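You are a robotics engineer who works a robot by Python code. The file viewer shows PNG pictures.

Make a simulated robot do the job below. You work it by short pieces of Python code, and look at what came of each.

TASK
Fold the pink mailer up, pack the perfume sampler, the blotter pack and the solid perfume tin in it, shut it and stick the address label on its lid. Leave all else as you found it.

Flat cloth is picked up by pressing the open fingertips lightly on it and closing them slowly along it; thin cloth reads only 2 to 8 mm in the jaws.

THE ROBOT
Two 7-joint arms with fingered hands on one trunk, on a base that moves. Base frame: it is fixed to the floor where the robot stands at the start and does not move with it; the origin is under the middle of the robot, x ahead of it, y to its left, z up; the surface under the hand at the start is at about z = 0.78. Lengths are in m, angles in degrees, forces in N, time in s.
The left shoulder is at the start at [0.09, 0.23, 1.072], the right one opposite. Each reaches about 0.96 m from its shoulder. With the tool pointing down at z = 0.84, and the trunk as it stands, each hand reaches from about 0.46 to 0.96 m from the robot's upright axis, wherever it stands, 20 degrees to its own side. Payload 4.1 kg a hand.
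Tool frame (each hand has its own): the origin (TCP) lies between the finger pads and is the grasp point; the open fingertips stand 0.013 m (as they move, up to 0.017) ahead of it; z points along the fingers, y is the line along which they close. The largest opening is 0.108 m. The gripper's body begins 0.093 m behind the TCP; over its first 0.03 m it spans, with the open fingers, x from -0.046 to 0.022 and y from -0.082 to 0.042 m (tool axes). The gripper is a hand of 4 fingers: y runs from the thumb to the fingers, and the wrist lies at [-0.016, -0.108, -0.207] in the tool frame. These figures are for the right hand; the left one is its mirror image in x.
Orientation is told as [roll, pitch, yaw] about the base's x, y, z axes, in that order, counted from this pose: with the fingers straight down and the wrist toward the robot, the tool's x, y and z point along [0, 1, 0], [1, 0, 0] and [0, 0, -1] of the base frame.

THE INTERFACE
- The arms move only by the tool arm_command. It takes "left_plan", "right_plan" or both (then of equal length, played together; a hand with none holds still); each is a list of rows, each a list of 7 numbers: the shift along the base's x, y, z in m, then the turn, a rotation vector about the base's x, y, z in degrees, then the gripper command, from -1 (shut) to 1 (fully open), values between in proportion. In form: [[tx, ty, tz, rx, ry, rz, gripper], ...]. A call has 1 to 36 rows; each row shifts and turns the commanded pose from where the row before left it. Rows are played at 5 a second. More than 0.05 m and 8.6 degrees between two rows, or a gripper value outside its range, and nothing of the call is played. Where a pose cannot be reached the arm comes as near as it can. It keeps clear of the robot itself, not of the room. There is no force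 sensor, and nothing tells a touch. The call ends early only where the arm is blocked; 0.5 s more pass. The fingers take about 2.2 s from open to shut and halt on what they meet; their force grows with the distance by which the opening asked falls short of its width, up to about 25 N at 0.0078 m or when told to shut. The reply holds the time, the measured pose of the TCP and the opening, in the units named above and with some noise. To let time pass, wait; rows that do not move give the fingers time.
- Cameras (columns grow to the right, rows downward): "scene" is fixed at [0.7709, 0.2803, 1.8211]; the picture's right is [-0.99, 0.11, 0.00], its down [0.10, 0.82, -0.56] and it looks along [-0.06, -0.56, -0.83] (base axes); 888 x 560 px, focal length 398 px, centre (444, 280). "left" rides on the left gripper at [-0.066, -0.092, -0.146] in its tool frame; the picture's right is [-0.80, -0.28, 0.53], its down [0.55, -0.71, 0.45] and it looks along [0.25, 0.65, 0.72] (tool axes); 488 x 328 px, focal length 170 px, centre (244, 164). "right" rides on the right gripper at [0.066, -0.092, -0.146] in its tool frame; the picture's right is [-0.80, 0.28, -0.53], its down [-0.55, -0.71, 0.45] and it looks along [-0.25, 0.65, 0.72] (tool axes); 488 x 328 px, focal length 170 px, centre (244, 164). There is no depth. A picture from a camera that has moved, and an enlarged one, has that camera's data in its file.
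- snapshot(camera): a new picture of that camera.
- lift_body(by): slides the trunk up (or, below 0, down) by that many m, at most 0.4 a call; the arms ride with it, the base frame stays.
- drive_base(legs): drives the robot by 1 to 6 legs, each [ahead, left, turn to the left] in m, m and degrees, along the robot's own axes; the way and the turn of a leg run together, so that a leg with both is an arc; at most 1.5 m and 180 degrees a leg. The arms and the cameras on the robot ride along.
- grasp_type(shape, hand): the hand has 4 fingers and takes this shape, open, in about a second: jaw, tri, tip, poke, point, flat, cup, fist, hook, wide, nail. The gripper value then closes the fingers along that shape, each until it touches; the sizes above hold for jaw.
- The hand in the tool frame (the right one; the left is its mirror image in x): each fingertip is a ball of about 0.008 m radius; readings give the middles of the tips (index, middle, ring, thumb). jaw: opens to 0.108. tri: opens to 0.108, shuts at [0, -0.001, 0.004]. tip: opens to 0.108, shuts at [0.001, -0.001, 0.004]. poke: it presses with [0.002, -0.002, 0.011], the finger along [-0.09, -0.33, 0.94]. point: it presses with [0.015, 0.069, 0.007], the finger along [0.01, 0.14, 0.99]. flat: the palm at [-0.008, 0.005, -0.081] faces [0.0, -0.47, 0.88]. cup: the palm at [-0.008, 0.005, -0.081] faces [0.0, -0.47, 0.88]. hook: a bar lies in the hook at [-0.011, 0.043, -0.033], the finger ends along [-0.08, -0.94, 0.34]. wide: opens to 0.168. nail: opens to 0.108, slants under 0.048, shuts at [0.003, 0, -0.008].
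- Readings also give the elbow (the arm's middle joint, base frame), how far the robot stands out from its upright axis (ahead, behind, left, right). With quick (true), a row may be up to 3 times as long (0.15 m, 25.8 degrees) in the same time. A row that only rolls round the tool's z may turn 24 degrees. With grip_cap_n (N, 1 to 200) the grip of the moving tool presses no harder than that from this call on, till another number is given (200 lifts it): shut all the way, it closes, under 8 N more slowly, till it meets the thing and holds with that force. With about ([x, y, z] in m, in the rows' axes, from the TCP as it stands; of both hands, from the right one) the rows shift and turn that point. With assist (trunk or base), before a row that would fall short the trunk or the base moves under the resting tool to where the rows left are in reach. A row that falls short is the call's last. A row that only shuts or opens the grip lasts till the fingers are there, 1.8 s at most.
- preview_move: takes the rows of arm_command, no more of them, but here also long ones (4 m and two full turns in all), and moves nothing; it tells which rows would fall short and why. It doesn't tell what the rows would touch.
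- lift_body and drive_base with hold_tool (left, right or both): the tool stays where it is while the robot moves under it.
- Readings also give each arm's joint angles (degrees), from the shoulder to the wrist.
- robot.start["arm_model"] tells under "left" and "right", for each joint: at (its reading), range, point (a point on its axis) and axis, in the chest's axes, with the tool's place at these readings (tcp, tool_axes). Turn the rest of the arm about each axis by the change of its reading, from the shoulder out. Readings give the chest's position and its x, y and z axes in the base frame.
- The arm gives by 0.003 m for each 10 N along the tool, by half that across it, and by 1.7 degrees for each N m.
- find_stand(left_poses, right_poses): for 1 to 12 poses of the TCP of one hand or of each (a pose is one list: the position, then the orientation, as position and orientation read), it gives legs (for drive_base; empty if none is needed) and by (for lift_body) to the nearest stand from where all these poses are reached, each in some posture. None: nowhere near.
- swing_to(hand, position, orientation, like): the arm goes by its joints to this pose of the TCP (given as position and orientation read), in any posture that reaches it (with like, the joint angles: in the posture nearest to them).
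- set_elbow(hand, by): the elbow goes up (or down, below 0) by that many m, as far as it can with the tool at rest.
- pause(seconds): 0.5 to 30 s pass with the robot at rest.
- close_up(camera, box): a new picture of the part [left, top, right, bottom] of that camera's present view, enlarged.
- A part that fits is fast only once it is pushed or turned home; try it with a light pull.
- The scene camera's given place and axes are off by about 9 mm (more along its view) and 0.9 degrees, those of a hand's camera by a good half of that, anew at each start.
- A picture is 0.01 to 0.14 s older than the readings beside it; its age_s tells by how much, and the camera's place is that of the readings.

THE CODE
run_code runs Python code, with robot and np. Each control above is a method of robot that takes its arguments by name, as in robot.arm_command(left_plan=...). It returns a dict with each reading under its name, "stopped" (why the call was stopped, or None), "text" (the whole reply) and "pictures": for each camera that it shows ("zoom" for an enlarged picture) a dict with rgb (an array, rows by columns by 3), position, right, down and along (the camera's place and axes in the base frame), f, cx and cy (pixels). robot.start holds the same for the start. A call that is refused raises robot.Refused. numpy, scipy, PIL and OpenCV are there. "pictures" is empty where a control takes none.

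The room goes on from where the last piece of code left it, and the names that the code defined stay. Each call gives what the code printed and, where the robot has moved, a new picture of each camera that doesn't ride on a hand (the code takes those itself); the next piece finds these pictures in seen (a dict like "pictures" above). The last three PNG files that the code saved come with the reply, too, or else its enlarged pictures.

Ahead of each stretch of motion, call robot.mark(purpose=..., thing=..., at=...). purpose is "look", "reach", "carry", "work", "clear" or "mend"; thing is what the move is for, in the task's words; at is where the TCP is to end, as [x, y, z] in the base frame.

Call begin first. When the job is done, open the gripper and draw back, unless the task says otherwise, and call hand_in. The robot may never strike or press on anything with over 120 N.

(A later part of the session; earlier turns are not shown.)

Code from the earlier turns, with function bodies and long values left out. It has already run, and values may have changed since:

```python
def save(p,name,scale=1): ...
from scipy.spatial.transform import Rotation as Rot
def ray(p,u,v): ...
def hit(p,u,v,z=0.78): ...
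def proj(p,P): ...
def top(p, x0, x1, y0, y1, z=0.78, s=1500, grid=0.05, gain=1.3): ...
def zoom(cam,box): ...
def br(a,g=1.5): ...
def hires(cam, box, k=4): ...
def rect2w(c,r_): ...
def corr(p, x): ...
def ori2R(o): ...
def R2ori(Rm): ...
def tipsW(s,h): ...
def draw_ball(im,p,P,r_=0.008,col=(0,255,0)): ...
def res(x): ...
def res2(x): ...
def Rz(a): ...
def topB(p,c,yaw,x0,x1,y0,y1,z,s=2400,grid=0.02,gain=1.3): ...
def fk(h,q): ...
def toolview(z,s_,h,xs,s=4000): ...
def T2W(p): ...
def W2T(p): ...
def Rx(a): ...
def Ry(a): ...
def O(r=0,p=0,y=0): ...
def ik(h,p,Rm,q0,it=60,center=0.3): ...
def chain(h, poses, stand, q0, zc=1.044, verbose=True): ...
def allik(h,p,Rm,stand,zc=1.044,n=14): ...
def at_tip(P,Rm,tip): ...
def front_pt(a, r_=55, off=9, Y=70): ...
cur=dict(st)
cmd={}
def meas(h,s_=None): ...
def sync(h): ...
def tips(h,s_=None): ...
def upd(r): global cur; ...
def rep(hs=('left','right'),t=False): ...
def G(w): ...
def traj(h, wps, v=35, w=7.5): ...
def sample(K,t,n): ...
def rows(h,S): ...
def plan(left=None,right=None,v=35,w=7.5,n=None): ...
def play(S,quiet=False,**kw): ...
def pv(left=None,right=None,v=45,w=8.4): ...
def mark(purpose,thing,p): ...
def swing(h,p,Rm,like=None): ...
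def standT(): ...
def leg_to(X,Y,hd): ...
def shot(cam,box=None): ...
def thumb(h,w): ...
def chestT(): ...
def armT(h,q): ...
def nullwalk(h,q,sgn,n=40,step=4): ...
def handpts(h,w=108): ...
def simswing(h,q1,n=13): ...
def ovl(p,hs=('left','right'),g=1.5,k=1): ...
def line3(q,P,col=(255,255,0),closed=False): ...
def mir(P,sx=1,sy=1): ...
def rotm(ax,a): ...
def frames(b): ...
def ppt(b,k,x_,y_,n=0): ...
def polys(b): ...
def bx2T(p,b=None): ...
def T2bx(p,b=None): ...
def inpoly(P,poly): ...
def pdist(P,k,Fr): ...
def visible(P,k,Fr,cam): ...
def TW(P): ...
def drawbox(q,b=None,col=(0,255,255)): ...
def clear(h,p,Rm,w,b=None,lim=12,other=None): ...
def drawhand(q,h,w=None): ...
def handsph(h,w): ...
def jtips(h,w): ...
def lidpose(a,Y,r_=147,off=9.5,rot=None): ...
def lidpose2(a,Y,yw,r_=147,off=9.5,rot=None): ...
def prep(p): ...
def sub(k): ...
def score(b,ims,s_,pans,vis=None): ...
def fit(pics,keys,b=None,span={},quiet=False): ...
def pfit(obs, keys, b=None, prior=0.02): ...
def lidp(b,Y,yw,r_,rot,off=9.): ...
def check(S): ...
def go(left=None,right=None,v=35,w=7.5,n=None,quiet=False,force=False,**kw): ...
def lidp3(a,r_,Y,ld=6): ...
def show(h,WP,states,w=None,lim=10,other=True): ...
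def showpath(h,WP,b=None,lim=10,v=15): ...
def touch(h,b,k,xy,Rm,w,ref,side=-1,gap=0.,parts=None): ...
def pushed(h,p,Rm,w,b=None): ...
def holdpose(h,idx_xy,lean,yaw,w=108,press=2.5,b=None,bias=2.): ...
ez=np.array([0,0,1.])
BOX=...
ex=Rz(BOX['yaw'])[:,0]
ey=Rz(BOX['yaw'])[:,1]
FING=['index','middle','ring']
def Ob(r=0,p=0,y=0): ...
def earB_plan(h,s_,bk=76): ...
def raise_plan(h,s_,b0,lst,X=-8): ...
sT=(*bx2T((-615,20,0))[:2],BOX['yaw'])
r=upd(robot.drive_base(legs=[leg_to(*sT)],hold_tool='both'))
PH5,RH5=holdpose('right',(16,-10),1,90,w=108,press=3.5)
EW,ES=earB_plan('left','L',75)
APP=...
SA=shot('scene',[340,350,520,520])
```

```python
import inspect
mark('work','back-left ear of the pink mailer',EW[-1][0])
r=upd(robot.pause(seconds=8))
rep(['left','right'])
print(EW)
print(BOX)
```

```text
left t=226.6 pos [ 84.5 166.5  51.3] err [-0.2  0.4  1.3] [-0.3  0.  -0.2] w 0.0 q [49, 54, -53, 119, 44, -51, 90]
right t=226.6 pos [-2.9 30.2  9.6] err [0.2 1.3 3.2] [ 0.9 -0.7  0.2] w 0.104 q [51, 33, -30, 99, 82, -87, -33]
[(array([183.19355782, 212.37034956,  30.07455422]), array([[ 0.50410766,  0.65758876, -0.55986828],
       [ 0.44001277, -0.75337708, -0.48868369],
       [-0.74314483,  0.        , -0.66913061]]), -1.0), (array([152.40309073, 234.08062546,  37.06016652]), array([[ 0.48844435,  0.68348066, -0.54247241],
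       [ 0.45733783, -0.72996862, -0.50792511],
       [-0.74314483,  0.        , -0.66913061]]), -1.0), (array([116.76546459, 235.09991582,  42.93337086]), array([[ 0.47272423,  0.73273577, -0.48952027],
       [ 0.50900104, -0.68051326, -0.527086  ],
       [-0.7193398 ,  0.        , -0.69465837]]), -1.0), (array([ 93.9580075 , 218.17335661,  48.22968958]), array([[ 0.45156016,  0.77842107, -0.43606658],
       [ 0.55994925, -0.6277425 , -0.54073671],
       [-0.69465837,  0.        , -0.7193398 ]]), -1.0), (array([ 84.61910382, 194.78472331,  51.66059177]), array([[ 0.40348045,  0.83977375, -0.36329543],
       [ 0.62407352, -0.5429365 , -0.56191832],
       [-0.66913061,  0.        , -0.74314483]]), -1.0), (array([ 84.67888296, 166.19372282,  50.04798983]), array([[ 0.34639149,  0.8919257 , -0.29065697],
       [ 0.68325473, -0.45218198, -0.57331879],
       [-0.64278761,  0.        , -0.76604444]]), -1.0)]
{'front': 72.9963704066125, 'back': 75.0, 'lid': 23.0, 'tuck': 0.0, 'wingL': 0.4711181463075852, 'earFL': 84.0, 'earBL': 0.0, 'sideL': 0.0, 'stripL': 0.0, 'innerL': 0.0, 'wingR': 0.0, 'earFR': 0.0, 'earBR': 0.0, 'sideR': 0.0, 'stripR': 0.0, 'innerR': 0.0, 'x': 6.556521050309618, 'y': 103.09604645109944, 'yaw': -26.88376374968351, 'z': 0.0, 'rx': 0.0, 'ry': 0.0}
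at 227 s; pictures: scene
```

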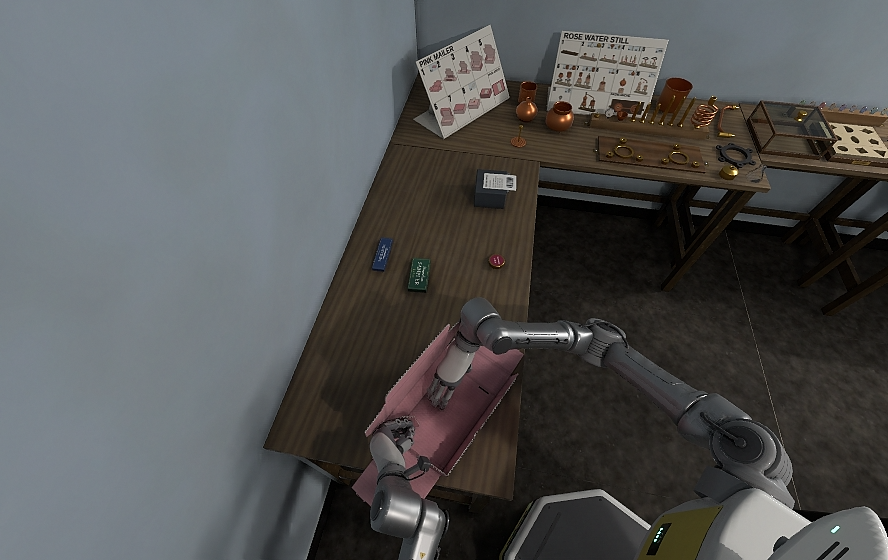

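```python
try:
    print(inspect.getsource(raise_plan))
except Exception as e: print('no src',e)
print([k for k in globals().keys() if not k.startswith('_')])
b0=dict(BOX); b0['earBL']=84
RP=raise_plan('left','L',b0,[(0,0,52,-92,40),(20,0,54,-90,40),(45,2,54,-82,40),(70,4,54,-72,44),(92,8,54,-64,52),(94,40,54,-56,64)])
for x in RP: print(x)
q=shot('scene',[340,300,600,550]); save(q,'a.png')
```

```text
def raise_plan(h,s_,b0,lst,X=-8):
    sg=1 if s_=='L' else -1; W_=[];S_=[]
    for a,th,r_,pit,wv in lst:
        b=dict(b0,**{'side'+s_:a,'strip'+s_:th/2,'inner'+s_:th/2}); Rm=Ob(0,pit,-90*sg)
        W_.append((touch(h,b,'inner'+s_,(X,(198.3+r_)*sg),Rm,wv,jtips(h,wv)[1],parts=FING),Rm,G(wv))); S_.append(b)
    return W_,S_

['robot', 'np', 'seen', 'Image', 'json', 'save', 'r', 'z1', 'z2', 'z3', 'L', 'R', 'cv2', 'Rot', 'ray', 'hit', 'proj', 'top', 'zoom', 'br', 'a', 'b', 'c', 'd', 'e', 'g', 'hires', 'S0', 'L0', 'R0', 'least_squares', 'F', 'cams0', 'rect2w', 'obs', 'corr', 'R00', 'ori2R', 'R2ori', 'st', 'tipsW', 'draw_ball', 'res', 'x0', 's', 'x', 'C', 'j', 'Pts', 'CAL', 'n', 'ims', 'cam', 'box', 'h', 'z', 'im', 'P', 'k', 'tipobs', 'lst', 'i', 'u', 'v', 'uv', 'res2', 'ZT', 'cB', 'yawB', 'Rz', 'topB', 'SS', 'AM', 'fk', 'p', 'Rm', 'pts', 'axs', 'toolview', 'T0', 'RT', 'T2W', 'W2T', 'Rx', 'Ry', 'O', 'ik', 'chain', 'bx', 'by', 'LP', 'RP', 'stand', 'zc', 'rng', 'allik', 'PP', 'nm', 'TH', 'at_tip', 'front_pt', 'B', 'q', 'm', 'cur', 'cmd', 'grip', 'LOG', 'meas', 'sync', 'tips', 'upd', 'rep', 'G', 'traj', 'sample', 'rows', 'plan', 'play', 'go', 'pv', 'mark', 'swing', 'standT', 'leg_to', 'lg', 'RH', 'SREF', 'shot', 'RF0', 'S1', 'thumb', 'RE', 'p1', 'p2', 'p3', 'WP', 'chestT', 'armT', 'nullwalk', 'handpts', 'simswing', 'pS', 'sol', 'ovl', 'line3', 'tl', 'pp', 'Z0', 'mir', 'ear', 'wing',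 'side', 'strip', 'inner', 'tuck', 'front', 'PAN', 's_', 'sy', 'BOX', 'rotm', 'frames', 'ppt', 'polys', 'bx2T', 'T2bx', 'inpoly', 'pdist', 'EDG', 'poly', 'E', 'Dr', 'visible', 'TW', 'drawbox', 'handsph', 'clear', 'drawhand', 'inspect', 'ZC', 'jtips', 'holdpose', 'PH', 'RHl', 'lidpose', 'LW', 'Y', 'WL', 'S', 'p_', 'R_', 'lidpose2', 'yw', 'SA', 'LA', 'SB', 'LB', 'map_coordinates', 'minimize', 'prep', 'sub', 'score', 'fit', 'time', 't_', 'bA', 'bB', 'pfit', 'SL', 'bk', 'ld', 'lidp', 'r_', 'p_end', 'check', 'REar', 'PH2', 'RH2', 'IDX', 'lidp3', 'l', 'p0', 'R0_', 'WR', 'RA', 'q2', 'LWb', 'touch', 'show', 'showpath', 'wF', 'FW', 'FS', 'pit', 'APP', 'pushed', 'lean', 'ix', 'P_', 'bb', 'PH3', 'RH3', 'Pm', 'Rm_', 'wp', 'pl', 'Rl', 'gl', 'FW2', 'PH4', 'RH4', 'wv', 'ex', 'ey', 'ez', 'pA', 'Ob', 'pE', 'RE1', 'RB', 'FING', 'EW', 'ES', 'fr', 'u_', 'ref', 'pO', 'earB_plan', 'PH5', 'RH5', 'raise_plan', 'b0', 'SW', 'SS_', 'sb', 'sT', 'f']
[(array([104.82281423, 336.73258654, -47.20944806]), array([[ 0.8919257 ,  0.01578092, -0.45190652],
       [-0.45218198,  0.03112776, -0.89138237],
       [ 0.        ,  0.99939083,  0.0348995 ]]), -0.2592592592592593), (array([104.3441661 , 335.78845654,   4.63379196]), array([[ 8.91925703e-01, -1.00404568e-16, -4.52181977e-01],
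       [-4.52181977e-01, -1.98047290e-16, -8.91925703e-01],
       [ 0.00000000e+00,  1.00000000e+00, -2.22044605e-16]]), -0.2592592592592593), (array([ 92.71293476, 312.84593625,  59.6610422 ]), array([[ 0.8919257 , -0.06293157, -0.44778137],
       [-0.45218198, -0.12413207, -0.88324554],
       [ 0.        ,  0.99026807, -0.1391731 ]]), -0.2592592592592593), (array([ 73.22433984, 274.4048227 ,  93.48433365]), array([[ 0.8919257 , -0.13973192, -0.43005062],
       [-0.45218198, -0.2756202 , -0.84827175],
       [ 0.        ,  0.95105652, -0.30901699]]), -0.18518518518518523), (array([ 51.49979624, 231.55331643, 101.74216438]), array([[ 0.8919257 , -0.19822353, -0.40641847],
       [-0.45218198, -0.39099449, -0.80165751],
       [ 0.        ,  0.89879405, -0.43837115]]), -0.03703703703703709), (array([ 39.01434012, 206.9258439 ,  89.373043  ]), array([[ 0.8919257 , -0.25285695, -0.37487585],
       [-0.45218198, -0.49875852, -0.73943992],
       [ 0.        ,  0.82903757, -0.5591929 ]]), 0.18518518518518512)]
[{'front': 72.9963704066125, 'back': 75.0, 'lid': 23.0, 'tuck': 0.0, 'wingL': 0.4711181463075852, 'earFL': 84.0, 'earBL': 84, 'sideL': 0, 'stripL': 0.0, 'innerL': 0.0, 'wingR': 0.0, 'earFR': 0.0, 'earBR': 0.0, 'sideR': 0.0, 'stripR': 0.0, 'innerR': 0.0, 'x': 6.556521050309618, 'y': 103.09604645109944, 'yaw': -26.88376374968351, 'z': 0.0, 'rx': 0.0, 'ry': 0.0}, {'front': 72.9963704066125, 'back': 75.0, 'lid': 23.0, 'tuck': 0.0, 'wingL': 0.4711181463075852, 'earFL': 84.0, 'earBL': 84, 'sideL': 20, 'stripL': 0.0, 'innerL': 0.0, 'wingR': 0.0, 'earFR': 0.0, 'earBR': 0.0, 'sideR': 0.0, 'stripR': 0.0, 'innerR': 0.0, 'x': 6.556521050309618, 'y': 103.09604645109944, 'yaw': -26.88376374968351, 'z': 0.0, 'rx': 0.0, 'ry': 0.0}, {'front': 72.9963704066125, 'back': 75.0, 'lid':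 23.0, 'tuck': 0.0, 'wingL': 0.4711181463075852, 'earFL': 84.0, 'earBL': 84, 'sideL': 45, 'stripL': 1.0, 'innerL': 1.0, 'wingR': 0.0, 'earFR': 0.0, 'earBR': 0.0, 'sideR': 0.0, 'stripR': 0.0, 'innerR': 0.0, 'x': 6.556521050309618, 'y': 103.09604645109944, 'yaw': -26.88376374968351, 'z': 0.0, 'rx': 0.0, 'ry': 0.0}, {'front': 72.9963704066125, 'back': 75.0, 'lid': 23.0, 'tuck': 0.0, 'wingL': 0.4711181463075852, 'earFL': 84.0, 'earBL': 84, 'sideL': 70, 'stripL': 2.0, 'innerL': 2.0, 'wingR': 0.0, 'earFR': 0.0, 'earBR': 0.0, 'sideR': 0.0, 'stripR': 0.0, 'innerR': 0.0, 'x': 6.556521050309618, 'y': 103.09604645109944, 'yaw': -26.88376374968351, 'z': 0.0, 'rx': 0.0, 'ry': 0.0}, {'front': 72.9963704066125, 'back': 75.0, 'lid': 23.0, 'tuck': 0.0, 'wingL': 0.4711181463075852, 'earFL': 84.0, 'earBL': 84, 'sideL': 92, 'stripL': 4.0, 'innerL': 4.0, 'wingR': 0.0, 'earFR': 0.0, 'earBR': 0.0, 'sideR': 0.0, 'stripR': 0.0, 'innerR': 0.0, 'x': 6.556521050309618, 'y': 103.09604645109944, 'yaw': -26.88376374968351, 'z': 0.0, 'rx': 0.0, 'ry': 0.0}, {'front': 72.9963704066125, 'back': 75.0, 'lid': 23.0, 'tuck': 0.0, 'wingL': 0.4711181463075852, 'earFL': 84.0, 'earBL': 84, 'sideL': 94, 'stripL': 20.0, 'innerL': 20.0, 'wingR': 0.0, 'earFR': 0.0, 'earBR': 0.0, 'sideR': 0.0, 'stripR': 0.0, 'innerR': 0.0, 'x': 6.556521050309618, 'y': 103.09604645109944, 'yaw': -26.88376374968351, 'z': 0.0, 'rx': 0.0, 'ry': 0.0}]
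at 227 s; pictures: a.png
```

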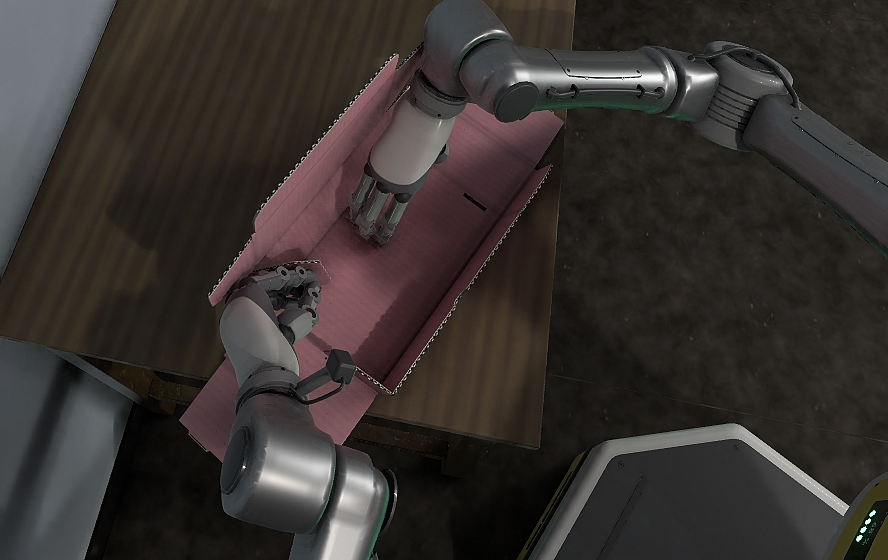

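```python
BOX['earBL']=84.
SW,SS_=raise_plan('left','L',dict(BOX),[(0,0,52,-92,40),(20,0,54,-90,40),(45,2,54,-82,40),(70,4,54,-72,44),(92,8,54,-64,52),(94,40,54,-56,64)])
def slerp(A,B,u): return Rot.from_rotvec(Rot.from_matrix(B@A.T).as_rotvec()*u).as_matrix()@A
for w_ in SW: print(np.round(T2bx(w_[0])))
print(np.round(T2bx(EW[-3][0])), np.degrees(Rot.from_matrix(SW[0][1]@EW[-3][1].T).magnitude()))
RET=[EW[-2],EW[-3],(bx2T([20,200,62]),slerp(EW[-3][1],SW[0][1],0.3),-0.8),(bx2T([-5,285,45]),slerp(EW[-3][1],SW[0][1],0.7),G(40)),(bx2T([-15,305,-5]),slerp(EW[-3][1],SW[0][1],0.92),G(40)),(bx2T([-18,295,-50]),SW[0][1],G(40)),(SW[0][0]-[0,0,6],SW[0][1],G(40))]
showpath('left',RET,lim=12)
pv(left=RET)
q_=chain('left',[(str(i),w_[0],w_[1]) for i,w_ in enumerate(RET+SW)],standT(),cur['left_joint angles'])
```

```text
[-18. 253. -47.]
[-18. 252.   5.]
[-18. 226.  60.]
[-18. 183.  93.]
[-18. 135. 102.]
[-18. 107.  89.]
[ 26. 142.  48.] 95.8467759761845
0 [ 85. 181.  51.] palm/wingL 9, middle/earBL -9
1 [ 85. 195.  52.] index/earBL -8
2 [ 90. 208.  50.] index/earBL -6
3 [ 95. 222.  49.] index/earBL 2
22 [111. 350. -52.] middle/innerL 10
23 [105. 337. -53.] middle/innerL 5
14 rows: left hand would fall short: row 13 (row 13: joint 6 at its end (1 is at the shoulder); short by 0.007 m and 1.0 degrees; another posture of the arm reaches the last pose; with assist the robot looks for a place from which the rows are in reach)
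left fingertips at the last pose, as now bent (base frame): [[0.898, 0.191, 0.735], [0.912, 0.179, 0.733], [0.925, 0.169, 0.735], [0.903, 0.188, 0.726]]
0          [ 43  53 -43 118  55 -51  75] err 0.000 0.0 margin 26 elbow [-23 700 119] wrist [ 75 380 195]
1          [ 42  57 -41 115  70 -46  61] err 0.000 0.0 margin 29 elbow [-25 720 133] wrist [107 407 186]
2          [ 22  47 -12 111  93 -42  11] err 0.000 0.0 margin 32 elbow [-100  740   30] wrist [130 499 118]
3          [ 21  21  26  85 120 -83 -43] err 0.000 0.0 margin 31 elbow [-150  628  -56] wrist [187 580 -11]
4          [  30   20   34   56  128 -109  -67] err 0.000 0.0 margin 6 elbow [-110  591  -30] wrist [ 223  571 -108]
5          [  44   24   54   18  103 -113  -89] err 0.064 16.7 margin 2 elbow [-43 574  40] wrist [ 229  556 -169]
6          [  35   19   30   37  127 -113  -85] err 0.018 4.4 margin 2 elbow [-89 563 -12] wrist [ 211  511 -169]
7          [  34   18   30   41  128 -113  -83] err 0.013 3.1 margin 2 elbow [-95 563 -17] wrist [ 211  511 -163]
8          [  30   16   30   59  130 -108  -72] err 0.000 0.0 margin 7 elbow [-120  567  -38] wrist [ 212  513 -104]
9          [ 27  18  23  77 130 -96 -65] err 0.000 0.0 margin 18 elbow [-125  583  -43] wrist [207 502 -19]
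10         [ 28  21  15  89 125 -86 -59] err 0.000 0.0 margin 28 elbow [-115  596  -34] wrist [192 473  55]
11         [ 29  24   6  96 120 -79 -55] err 0.000 0.0 margin 36 elbow [-103  600  -24] wrist [171 432  95]
12         [ 31  27  -1  99 115 -75 -52] err 0.000 0.0 margin 40 elbow [-89 609 -10] wrist [158 407 115]
at 227 s; pictures: scene
```

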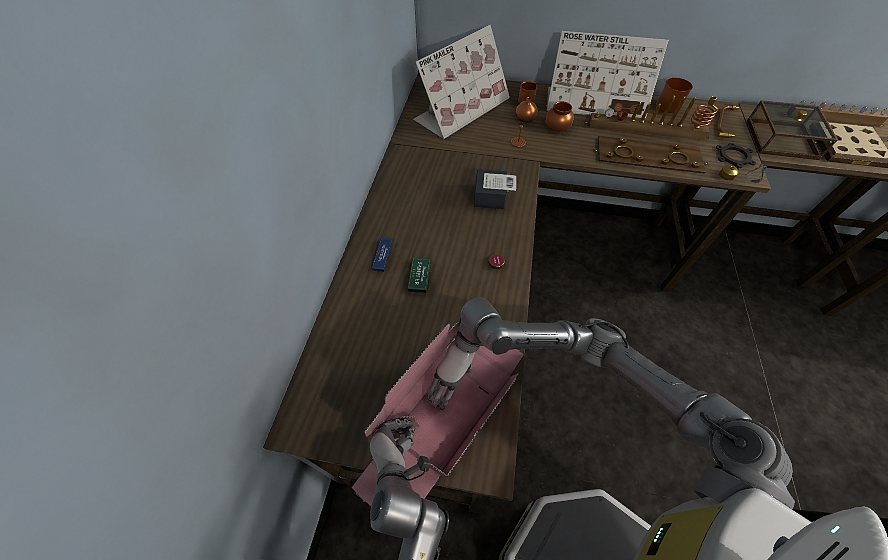

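```python
def raise_plan(h,s_,b0,lst,X=-8):
    sg=1 if s_=='L' else -1; W_=[];S_=[]
    for a,th,r_,pit,wv,yw in lst:
        b=dict(b0,**{'side'+s_:a,'strip'+s_:th/2,'inner'+s_:th/2}); Rm=Ob(0,pit,-yw*sg)
        W_.append((touch(h,b,'inner'+s_,(X,(198.3+r_)*sg),Rm,wv,jtips(h,wv)[1],parts=FING),Rm,G(wv))); S_.append(b)
    return W_,S_
SW,SS_=raise_plan('left','L',dict(BOX),[(0,0,54,-80,30,80),(20,0,54,-82,34,84),(45,2,54,-80,38,88),(70,4,54,-72,44,90),(92,8,54,-64,52,90),(94,40,54,-56,64,90)])
for w_ in SW: print(np.round(T2bx(w_[0])))
RET=[EW[-2],EW[-3],(bx2T([20,200,62]),slerp(EW[-3][1],SW[0][1],0.3),-0.8),(bx2T([-5,275,45]),slerp(EW[-3][1],SW[0][1],0.7),G(30)),(bx2T([-15,298,0]),slerp(EW[-3][1],SW[0][1],0.92),G(30)),(bx2T([-18,288,-48]),SW[0][1],G(30)),(SW[0][0]-[0,0,6],SW[0][1],G(30))]
showpath('left',RET,lim=12)
show('left',SW,SS_)
pv(left=RET+SW)
q_=chain('left',[(str(i),w_[0],w_[1]) for i,w_ in enumerate(RET+SW)],standT(),cur['left_joint angles'])
```

```text
[-19. 258. -48.]
[-19. 255.   6.]
[-18. 227.  61.]
[-18. 183.  93.]
[-18. 135. 102.]
[-18. 107.  89.]
0 [ 85. 181.  51.] palm/wingL 9, middle/earBL -9
1 [ 85. 196.  52.] index/earBL -8
2 [ 90. 209.  50.] index/earBL -7
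3 [ 96. 223.  49.] index/earBL 4
17 [125. 373. -20.] index/innerL 6
18 [123. 370. -35.] index/innerL 7
20 [113. 354. -51.] middle/innerL 11
21 [106. 342. -54.] middle/innerL 6
[106. 342. -48.] middle/innerL 0
[105. 339.   6.] middle/innerL 0
[ 93. 314.  61.] index/innerL 0
[ 73. 274.  93.] index/innerL 0
[ 51. 232. 102.] index/innerL 0
[ 39. 207.  89.] thumb/earFL -4, thumb/sideL 2, index/innerL -0
19 rows: every row is in reach
left fingertips at the last pose, as now bent (base frame): [[0.794, 0.087, 0.874], [0.808, 0.076, 0.873], [0.821, 0.064, 0.876], [0.803, 0.087, 0.867]]
0          [ 43  53 -43 118  55 -51  75] err 0.000 0.0 margin 26 elbow [-23 700 119] wrist [ 75 380 195]
1          [ 42  57 -41 115  70 -46  61] err 0.000 0.0 margin 29 elbow [-25 720 133] wrist [107 407 186]
2          [ 25  55 -21 114  89 -36  18] err 0.000 0.0 margin 30 elbow [-82 763  73] wrist [123 494 136]
3          [ 17  25  20  96 114 -73 -41] err 0.000 0.0 margin 41 elbow [-160  660  -55] wrist [164 581  28]
4          [ 22  22  27  76 124 -93 -67] err 0.000 0.0 margin 21 elbow [-146  627  -53] wrist [195 592 -58]
5          [  25   20   28   62  125 -103  -80] err 0.000 0.0 margin 12 elbow [-133  609  -47] wrist [ 201  576 -119]
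6          [  23   18   25   65  125 -100  -81] err 0.000 0.0 margin 15 elbow [-146  600  -57] wrist [ 186  550 -124]
7          [ 23  18  25  66 125 -99 -80] err 0.000 0.0 margin 15 elbow [-147  601  -57] wrist [ 186  550 -118]
8          [ 25  18  26  71 128 -98 -72] err 0.000 0.0 margin 16 elbow [-138  597  -52] wrist [199 539 -73]
9          [ 26  19  22  80 129 -94 -64] err 0.000 0.0 margin 21 elbow [-130  591  -46] wrist [201 509 -10]
10         [ 28  21  15  89 125 -86 -59] err 0.000 0.0 margin 28 elbow [-115  596  -34] wrist [192 473  55]
11         [ 29  24   6  96 120 -79 -55] err 0.000 0.0 margin 36 elbow [-103  600  -24] wrist [171 432  95]
12         [ 31  27  -1  99 115 -75 -52] err 0.000 0.0 margin 40 elbow [-89 609 -10] wrist [158 407 115]
at 227 s; pictures: scene
```

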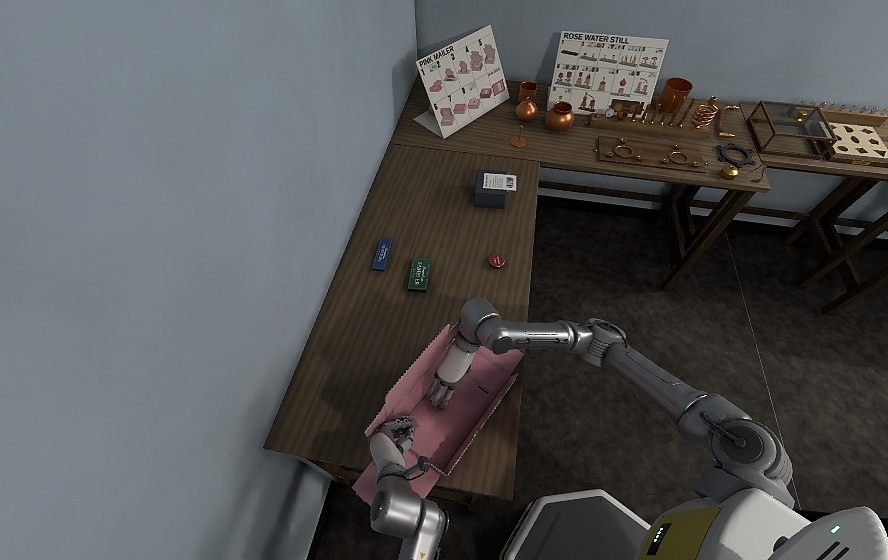

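```python
RET=[EW[-2],EW[-3],(bx2T([20,200,62]),slerp(EW[-3][1],SW[0][1],0.3),-0.8),(bx2T([-5,280,45]),slerp(EW[-3][1],SW[0][1],0.7),G(30)),(bx2T([-15,305,0]),slerp(EW[-3][1],SW[0][1],0.92),G(30))]
mark('reach','left side wall of the pink mailer',SW[0][0])
go(left=RET,v=30)
q=shot('scene',[340,300,600,550]); qa=drawbox(ovl(q)); save(qa,'a.png')
l=shot('left'); save(drawbox(ovl(l,k=2)),'b.png')
```

```text
left t=229.9 pos [132.7 382.6   1.2] err [1.6 0.6 1.2] [-0.  -0.1 -0. ] w 0.0275 q [20, 34, 10, 72, 142, -85, -77]
at 230 s; pictures: scene, a.png, b.png
```

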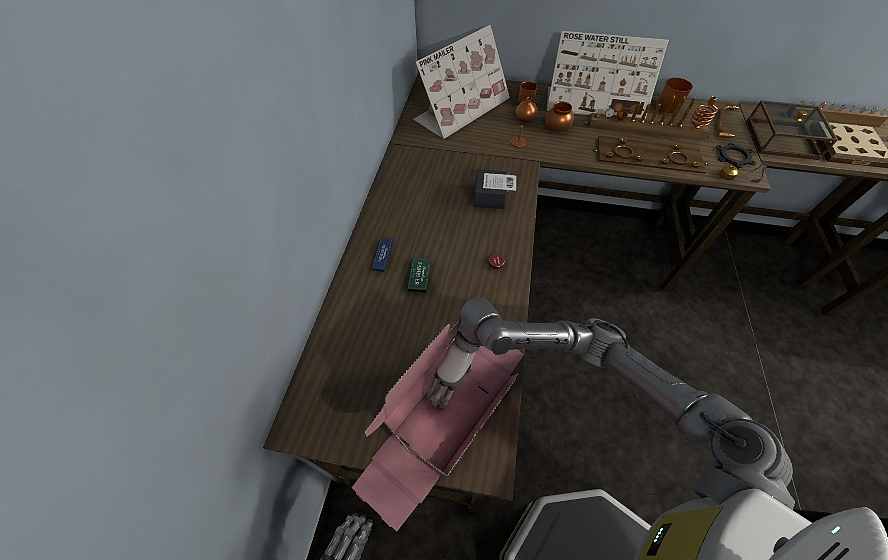

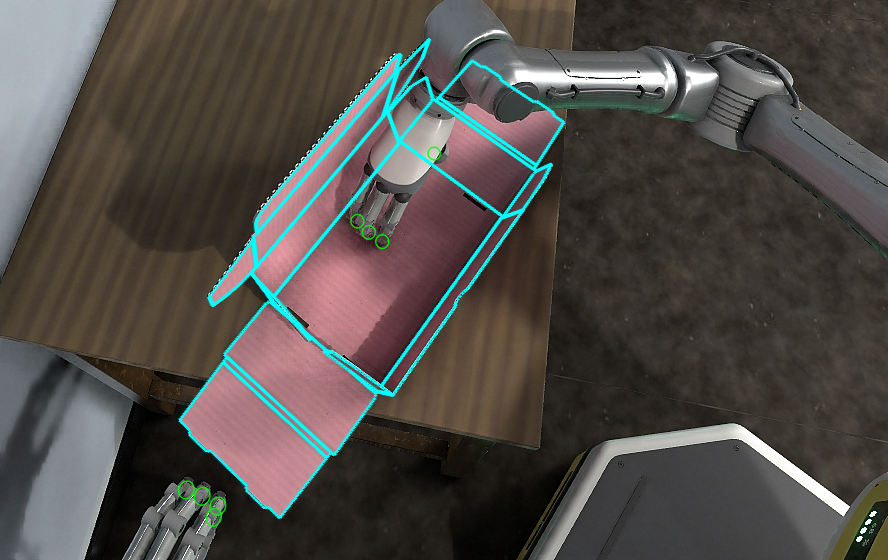

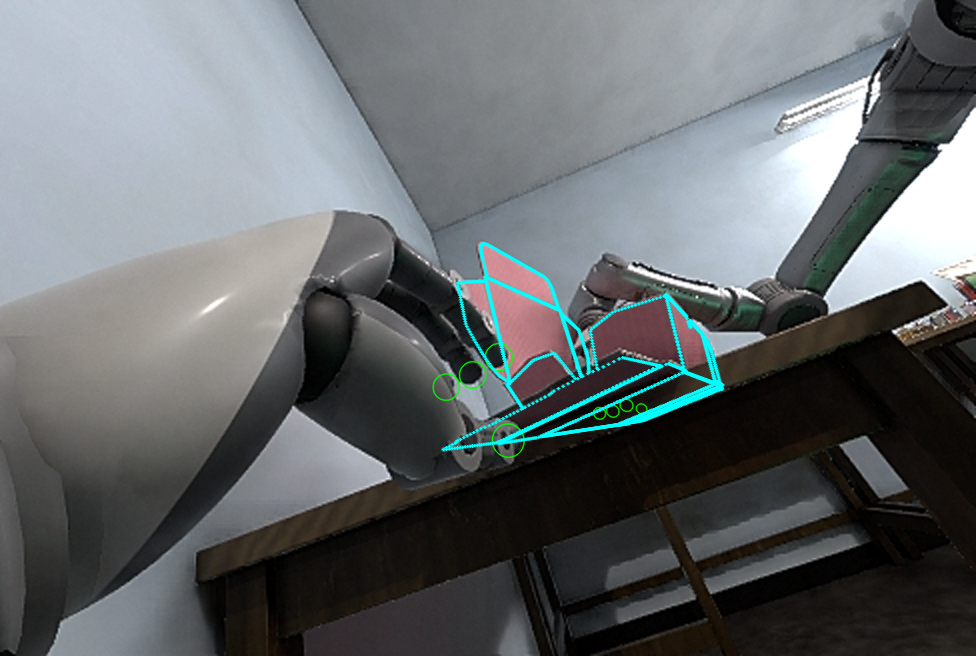

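```python
q=shot('scene',[360,410,480,500]); save(ovl(q,hs=()),'a.png')
l=shot('left',[220,110,380,230]); save(ovl(l,hs=()),'b.png')
```

```text
at 230 s; pictures: a.png, b.png
```

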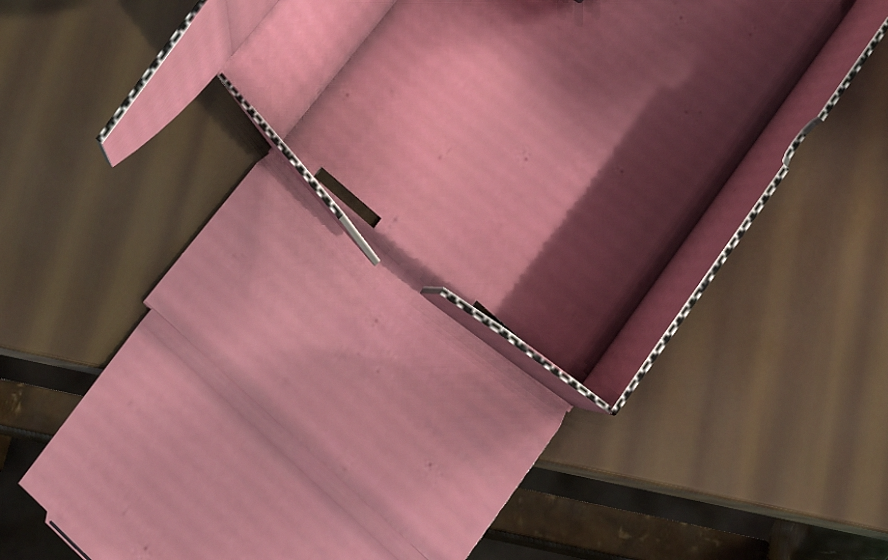

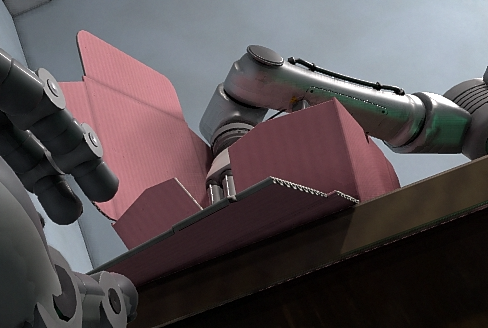

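```python
mark('work','left side wall of the pink mailer',SW[4][0])
go(left=[(bx2T([-18,294,-46]),SW[0][1],G(30)),(SW[0][0]-[0,0,4],SW[0][1],G(30))]+SW[1:5],v=22)
rep(t=True)
q=shot('scene',[340,300,600,550]); save(drawbox(ovl(q),SS_[4]),'a.png')
l=shot('left'); save(drawbox(ovl(l,k=2),SS_[4]),'b.png')
l=shot('right'); save(drawbox(ovl(l,k=2),SS_[4]),'c.png')
```

```text
left t=233.2 pos [ 52.1 231.8 102.8] err [0.6 0.3 1.1] [-0.1 -0.  -0.4] w 0.0524 q [30, 35, -5, 95, 133, -69, -63]
left t=233.2 pos [ 52.1 231.8 102.8] err [0.6 0.3 1.1] [-0.1 -0.  -0.4] w 0.0524 q [30, 35, -5, 95, 133, -69, -63]
   tips [[34.8, 219.6, 131.3], [51.2, 211.2, 132.1], [69.6, 206.1, 133.6], [60.5, 241.3, 71.2]] tool [[-9.7, 33.8, 4.4], [8.7, 34.5, 4.1], [27.4, 34.1, -0.1], [3.1, -33.8, 2.7]]
right t=233.2 pos [-2.9 30.1  9.2] err [0.2 1.1 2.8] [ 0.9 -0.7  0.3] w 0.1038 q [51, 33, -30, 99, 82, -87, -33]
   tips [[17.0, 89.1, 6.6], [34.5, 81.7, 6.6], [49.9, 72.9, 10.9], [-23.7, -28.0, 6.5]] tool [[8.6, 61.6, 3.5], [-10.3, 62.8, 3.9], [-28.1, 61.9, 0.0], [-7.4, -61.3, 1.8]]
at 233 s; pictures: scene, a.png, b.png, c.png
```

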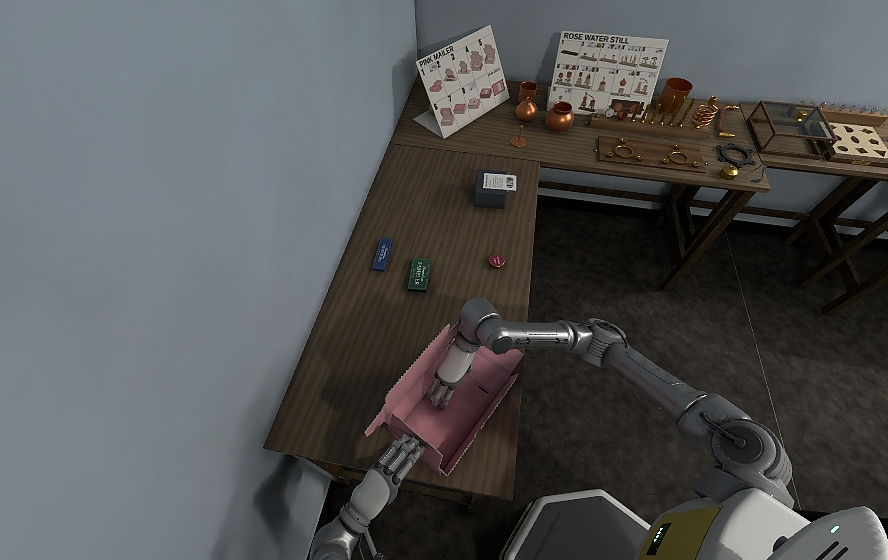

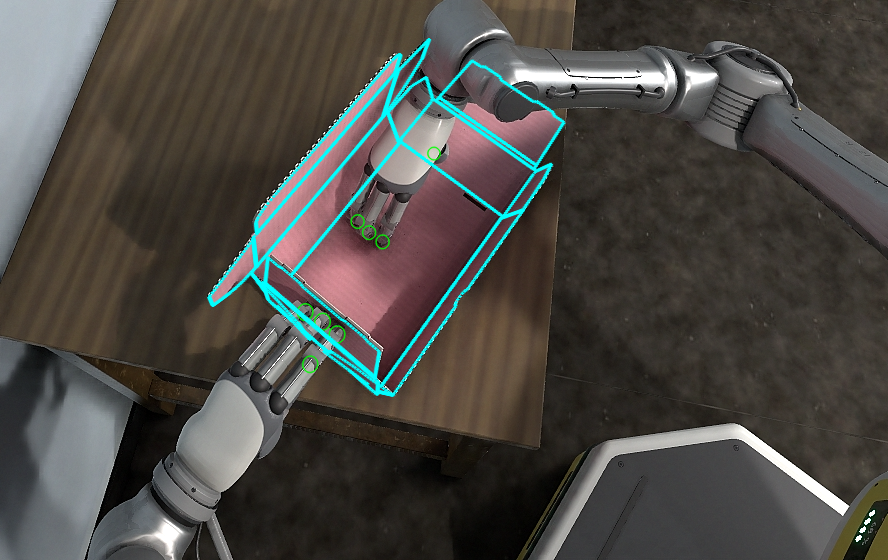

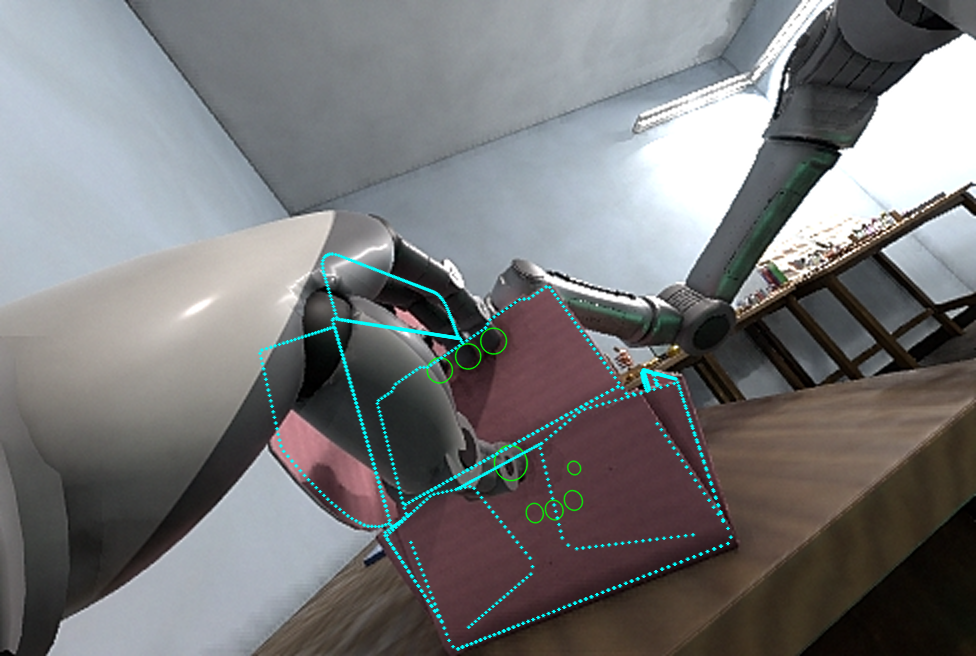

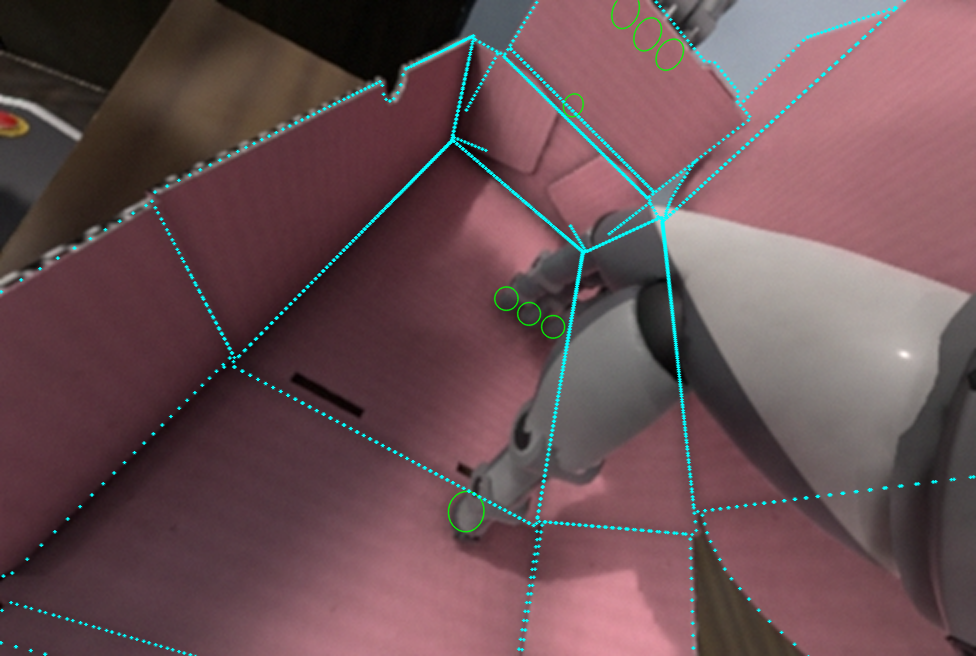

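```python
BOX.update(sideL=92,stripL=4,innerL=4)
q=shot('scene',[360,410,480,500]); save(ovl(q,hs=()),'a.png')
l=shot('right',[210,0,390,135]); save(ovl(l,hs=(),k=2),'b.png')
l2=shot('left',[170,120,400,328]); save(ovl(l2,hs=(),k=2),'c.png')
```

```text
at 233 s; pictures: a.png, b.png, c.png
```

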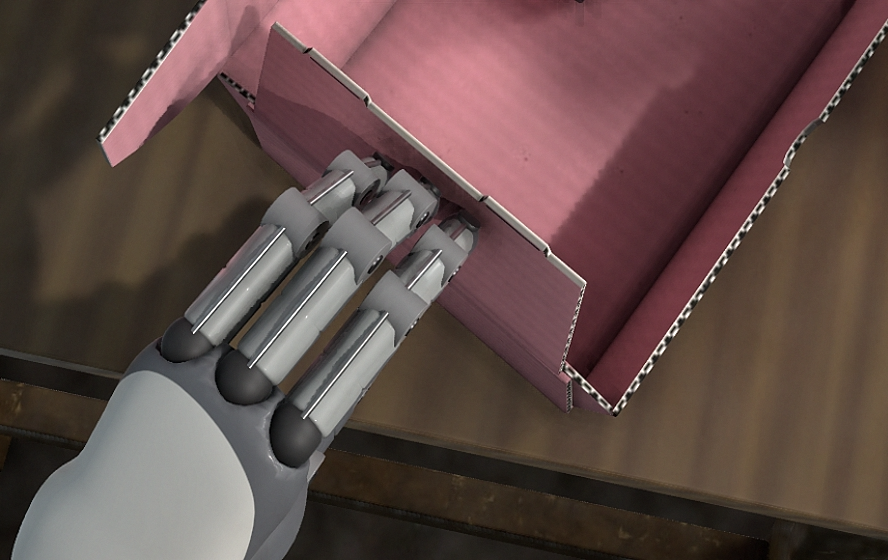

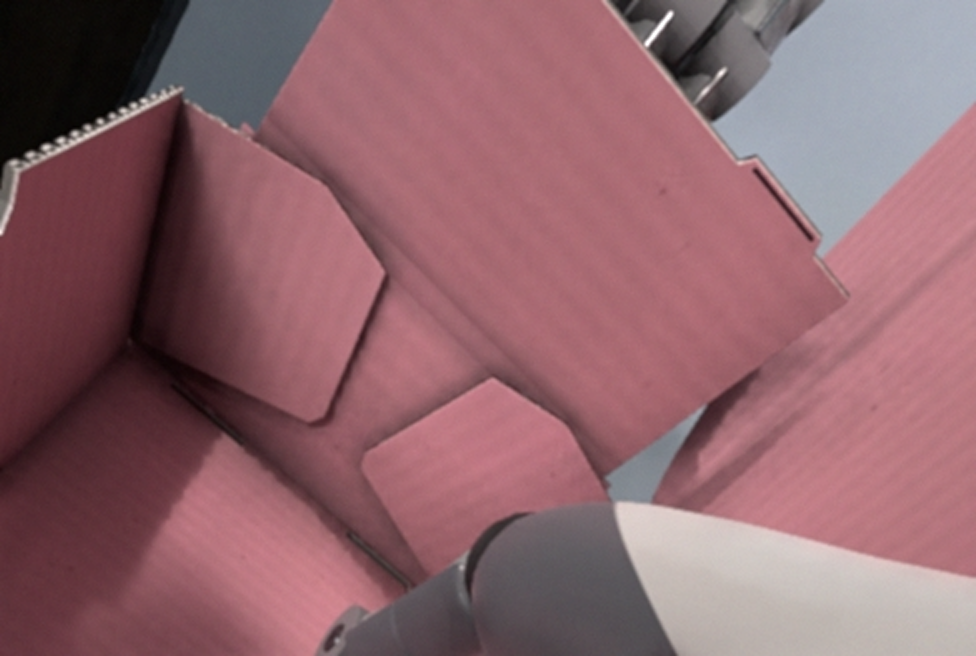

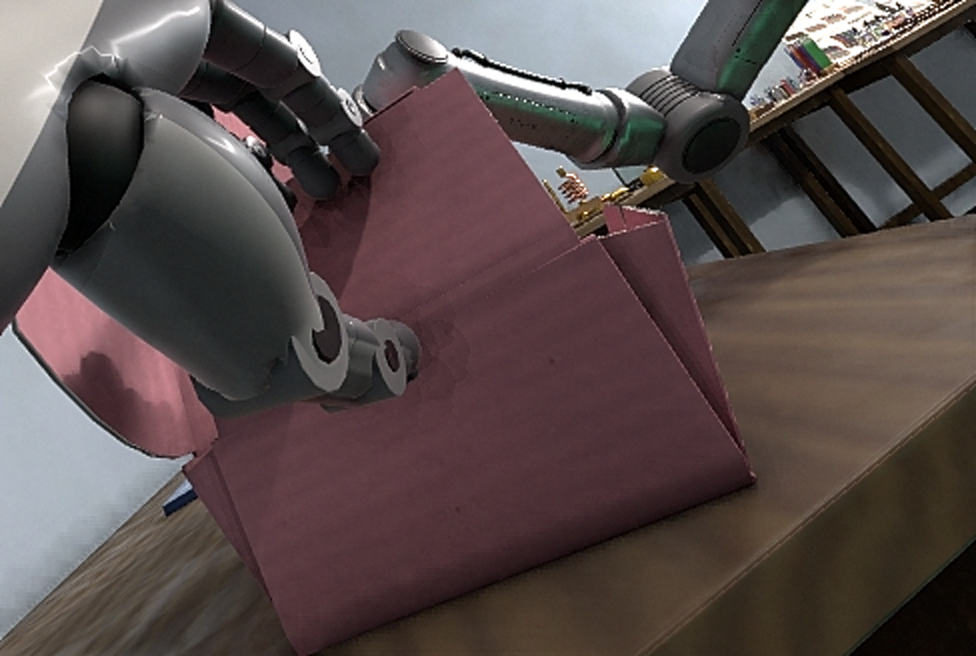

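```python
def roll_plan(h,s_,b0,lst,X=-6):
    sg=1 if s_=='L' else -1; W_=[];S_=[]
    for a,th,r_,zt,Yt in lst:
        b=dict(b0,**{'side'+s_:a,'strip'+s_:th/2,'inner'+s_:th/2})
        F_=T2bx(ppt(b,'inner'+s_,X,(198.3+r_)*sg,-8.8),b); d=np.array([F_[1]*sg-Yt,F_[2]-zt]); wv=np.linalg.norm(d)-17
        pit=-np.degrees(np.arctan2(d[1],-d[0])); Rm=O(0,pit,-90*sg+b['yaw']); t=jtips(h,wv)
        p=bx2T(F_,b)-Rm@np.array([t[1][0],t[0][1],t[0][2]])
        W_.append((p,Rm,G(wv))); S_.append(b)
        print(th,'pit %.0f w %.0f'%(pit,wv),np.round(T2bx(p,b)),clear(h,p,Rm,wv,b,lim=8,other=(*cmd['right' if h=='left' else 'left'],108)))
    return W_,S_
RW,RS=roll_plan('left','L',dict(BOX),[(93,30,54,62,132),(93,55,53,54,131),(92,80,52,48,130),(91,105,50,44,130),(90,130,48,40,130),(90,155,45,34,130),(90,170,43,30,130),(90,180,42,29,129.5)])
pv(left=RW)
```

```text
30 pit -58 w 58 [-16. 115.  97.] thumb/earFL 2, thumb/sideL 6, thumb/stripL 8, index/innerL 0
55 pit -44 w 64 [-16. 104.  86.] thumb/earFL -0, thumb/sideL 4, index/innerL 0
80 pit -33 w 62 [-16.  98.  73.] thumb/earFL -3, thumb/sideL 2, index/innerL 0
105 pit -20 w 54 [-16.  97.  60.] thumb/earFL -4, thumb/sideL 0, index/innerL 0
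130 pit -8 w 41 [-16. 101.  48.] thumb/earFL -5, thumb/sideL -0, thumb/stripL 7, index/innerL 0
155 pit -0 w 26 [-16. 108.  38.] thumb/earFL -5, thumb/sideL 0, thumb/stripL 7, index/innerL 0
170 pit 1 w 15 [-16. 113.  34.] thumb/earFL -4, thumb/sideL 0, middle/innerL 0
180 pit 3 w 7 [-16. 117.  32.] thumb/earFL -4, thumb/sideL 0, index/innerL 0
10 rows: every row is in reach
left fingertips at the last pose, as now bent (base frame): [[0.781, 0.072, 0.811], [0.793, 0.06, 0.811], [0.807, 0.048, 0.815], [0.838, 0.113, 0.815]]
at 233 s; pictures: scene
```

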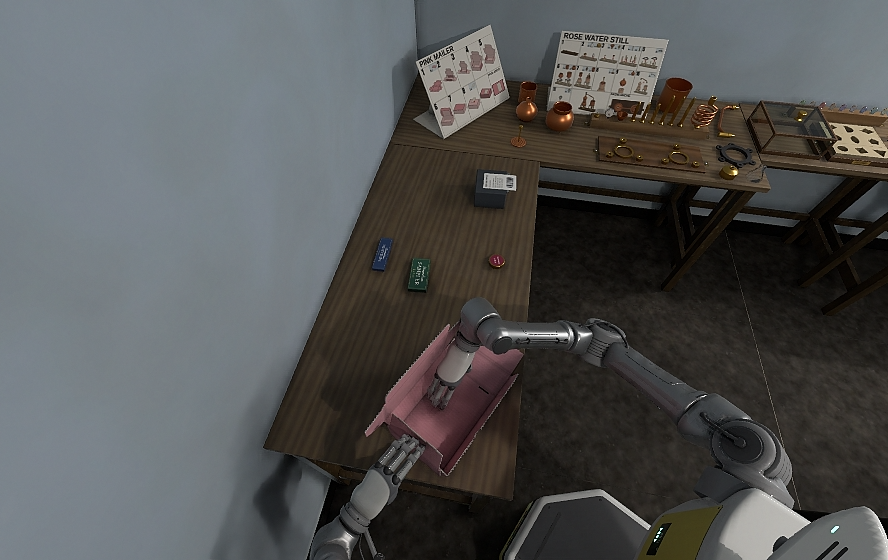

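```python
BOX.update(earFL=89,earBL=89)
mark('work','left inner panel of the pink mailer',RW[-1][0])
go(left=RW[:3],v=15,w=6,grip_cap_n=12)
rep(t=True)
q=shot('scene',[360,410,480,500]); save(drawbox(ovl(q,hs=()),RS[2]),'a.png')
l=shot('right',[210,0,390,135]); save(ovl(l,hs=(),k=2),'b.png')
l2=shot('left'); save(drawbox(ovl(l2,hs=(),k=2),RS[2]),'c.png')
```

```text
left t=235.0 pos [ 36.6 198.7  76.4] err [0.1 1.2 3.1] [-0.6 -0.1 -0.2] w 0.0632 q [42, 45, -24, 106, 111, -64, -43]
left t=235.0 pos [ 36.6 198.7  76.4] err [0.1 1.2 3.1] [-0.6 -0.1 -0.2] w 0.0632 q [42, 45, -24, 106, 111, -64, -43]
   tips [[12.8, 172.5, 94.2], [29.2, 162.8, 94.4], [45.5, 155.1, 98.4], [54.1, 224.9, 52.8]] tool [[-9.1, 38.4, 3.6], [9.9, 39.4, 4.2], [27.9, 41.1, 0.6], [3.6, -39.1, 2.8]]
right t=235.0 pos [-2.9 30.2  9.6] err [0.2 1.3 3.2] [ 0.8 -0.7  0.2] w 0.1039 q [51, 33, -30, 99, 82, -87, -33]
   tips [[17.2, 89.1, 6.9], [34.6, 81.7, 6.9], [50.0, 72.9, 11.2], [-23.2, -28.3, 6.2]] tool [[8.6, 61.6, 3.5], [-10.3, 62.8, 3.9], [-28.1, 61.9, 0.0], [-8.0, -61.5, 2.6]]
at 235 s; pictures: scene, a.png, b.png, c.png
```

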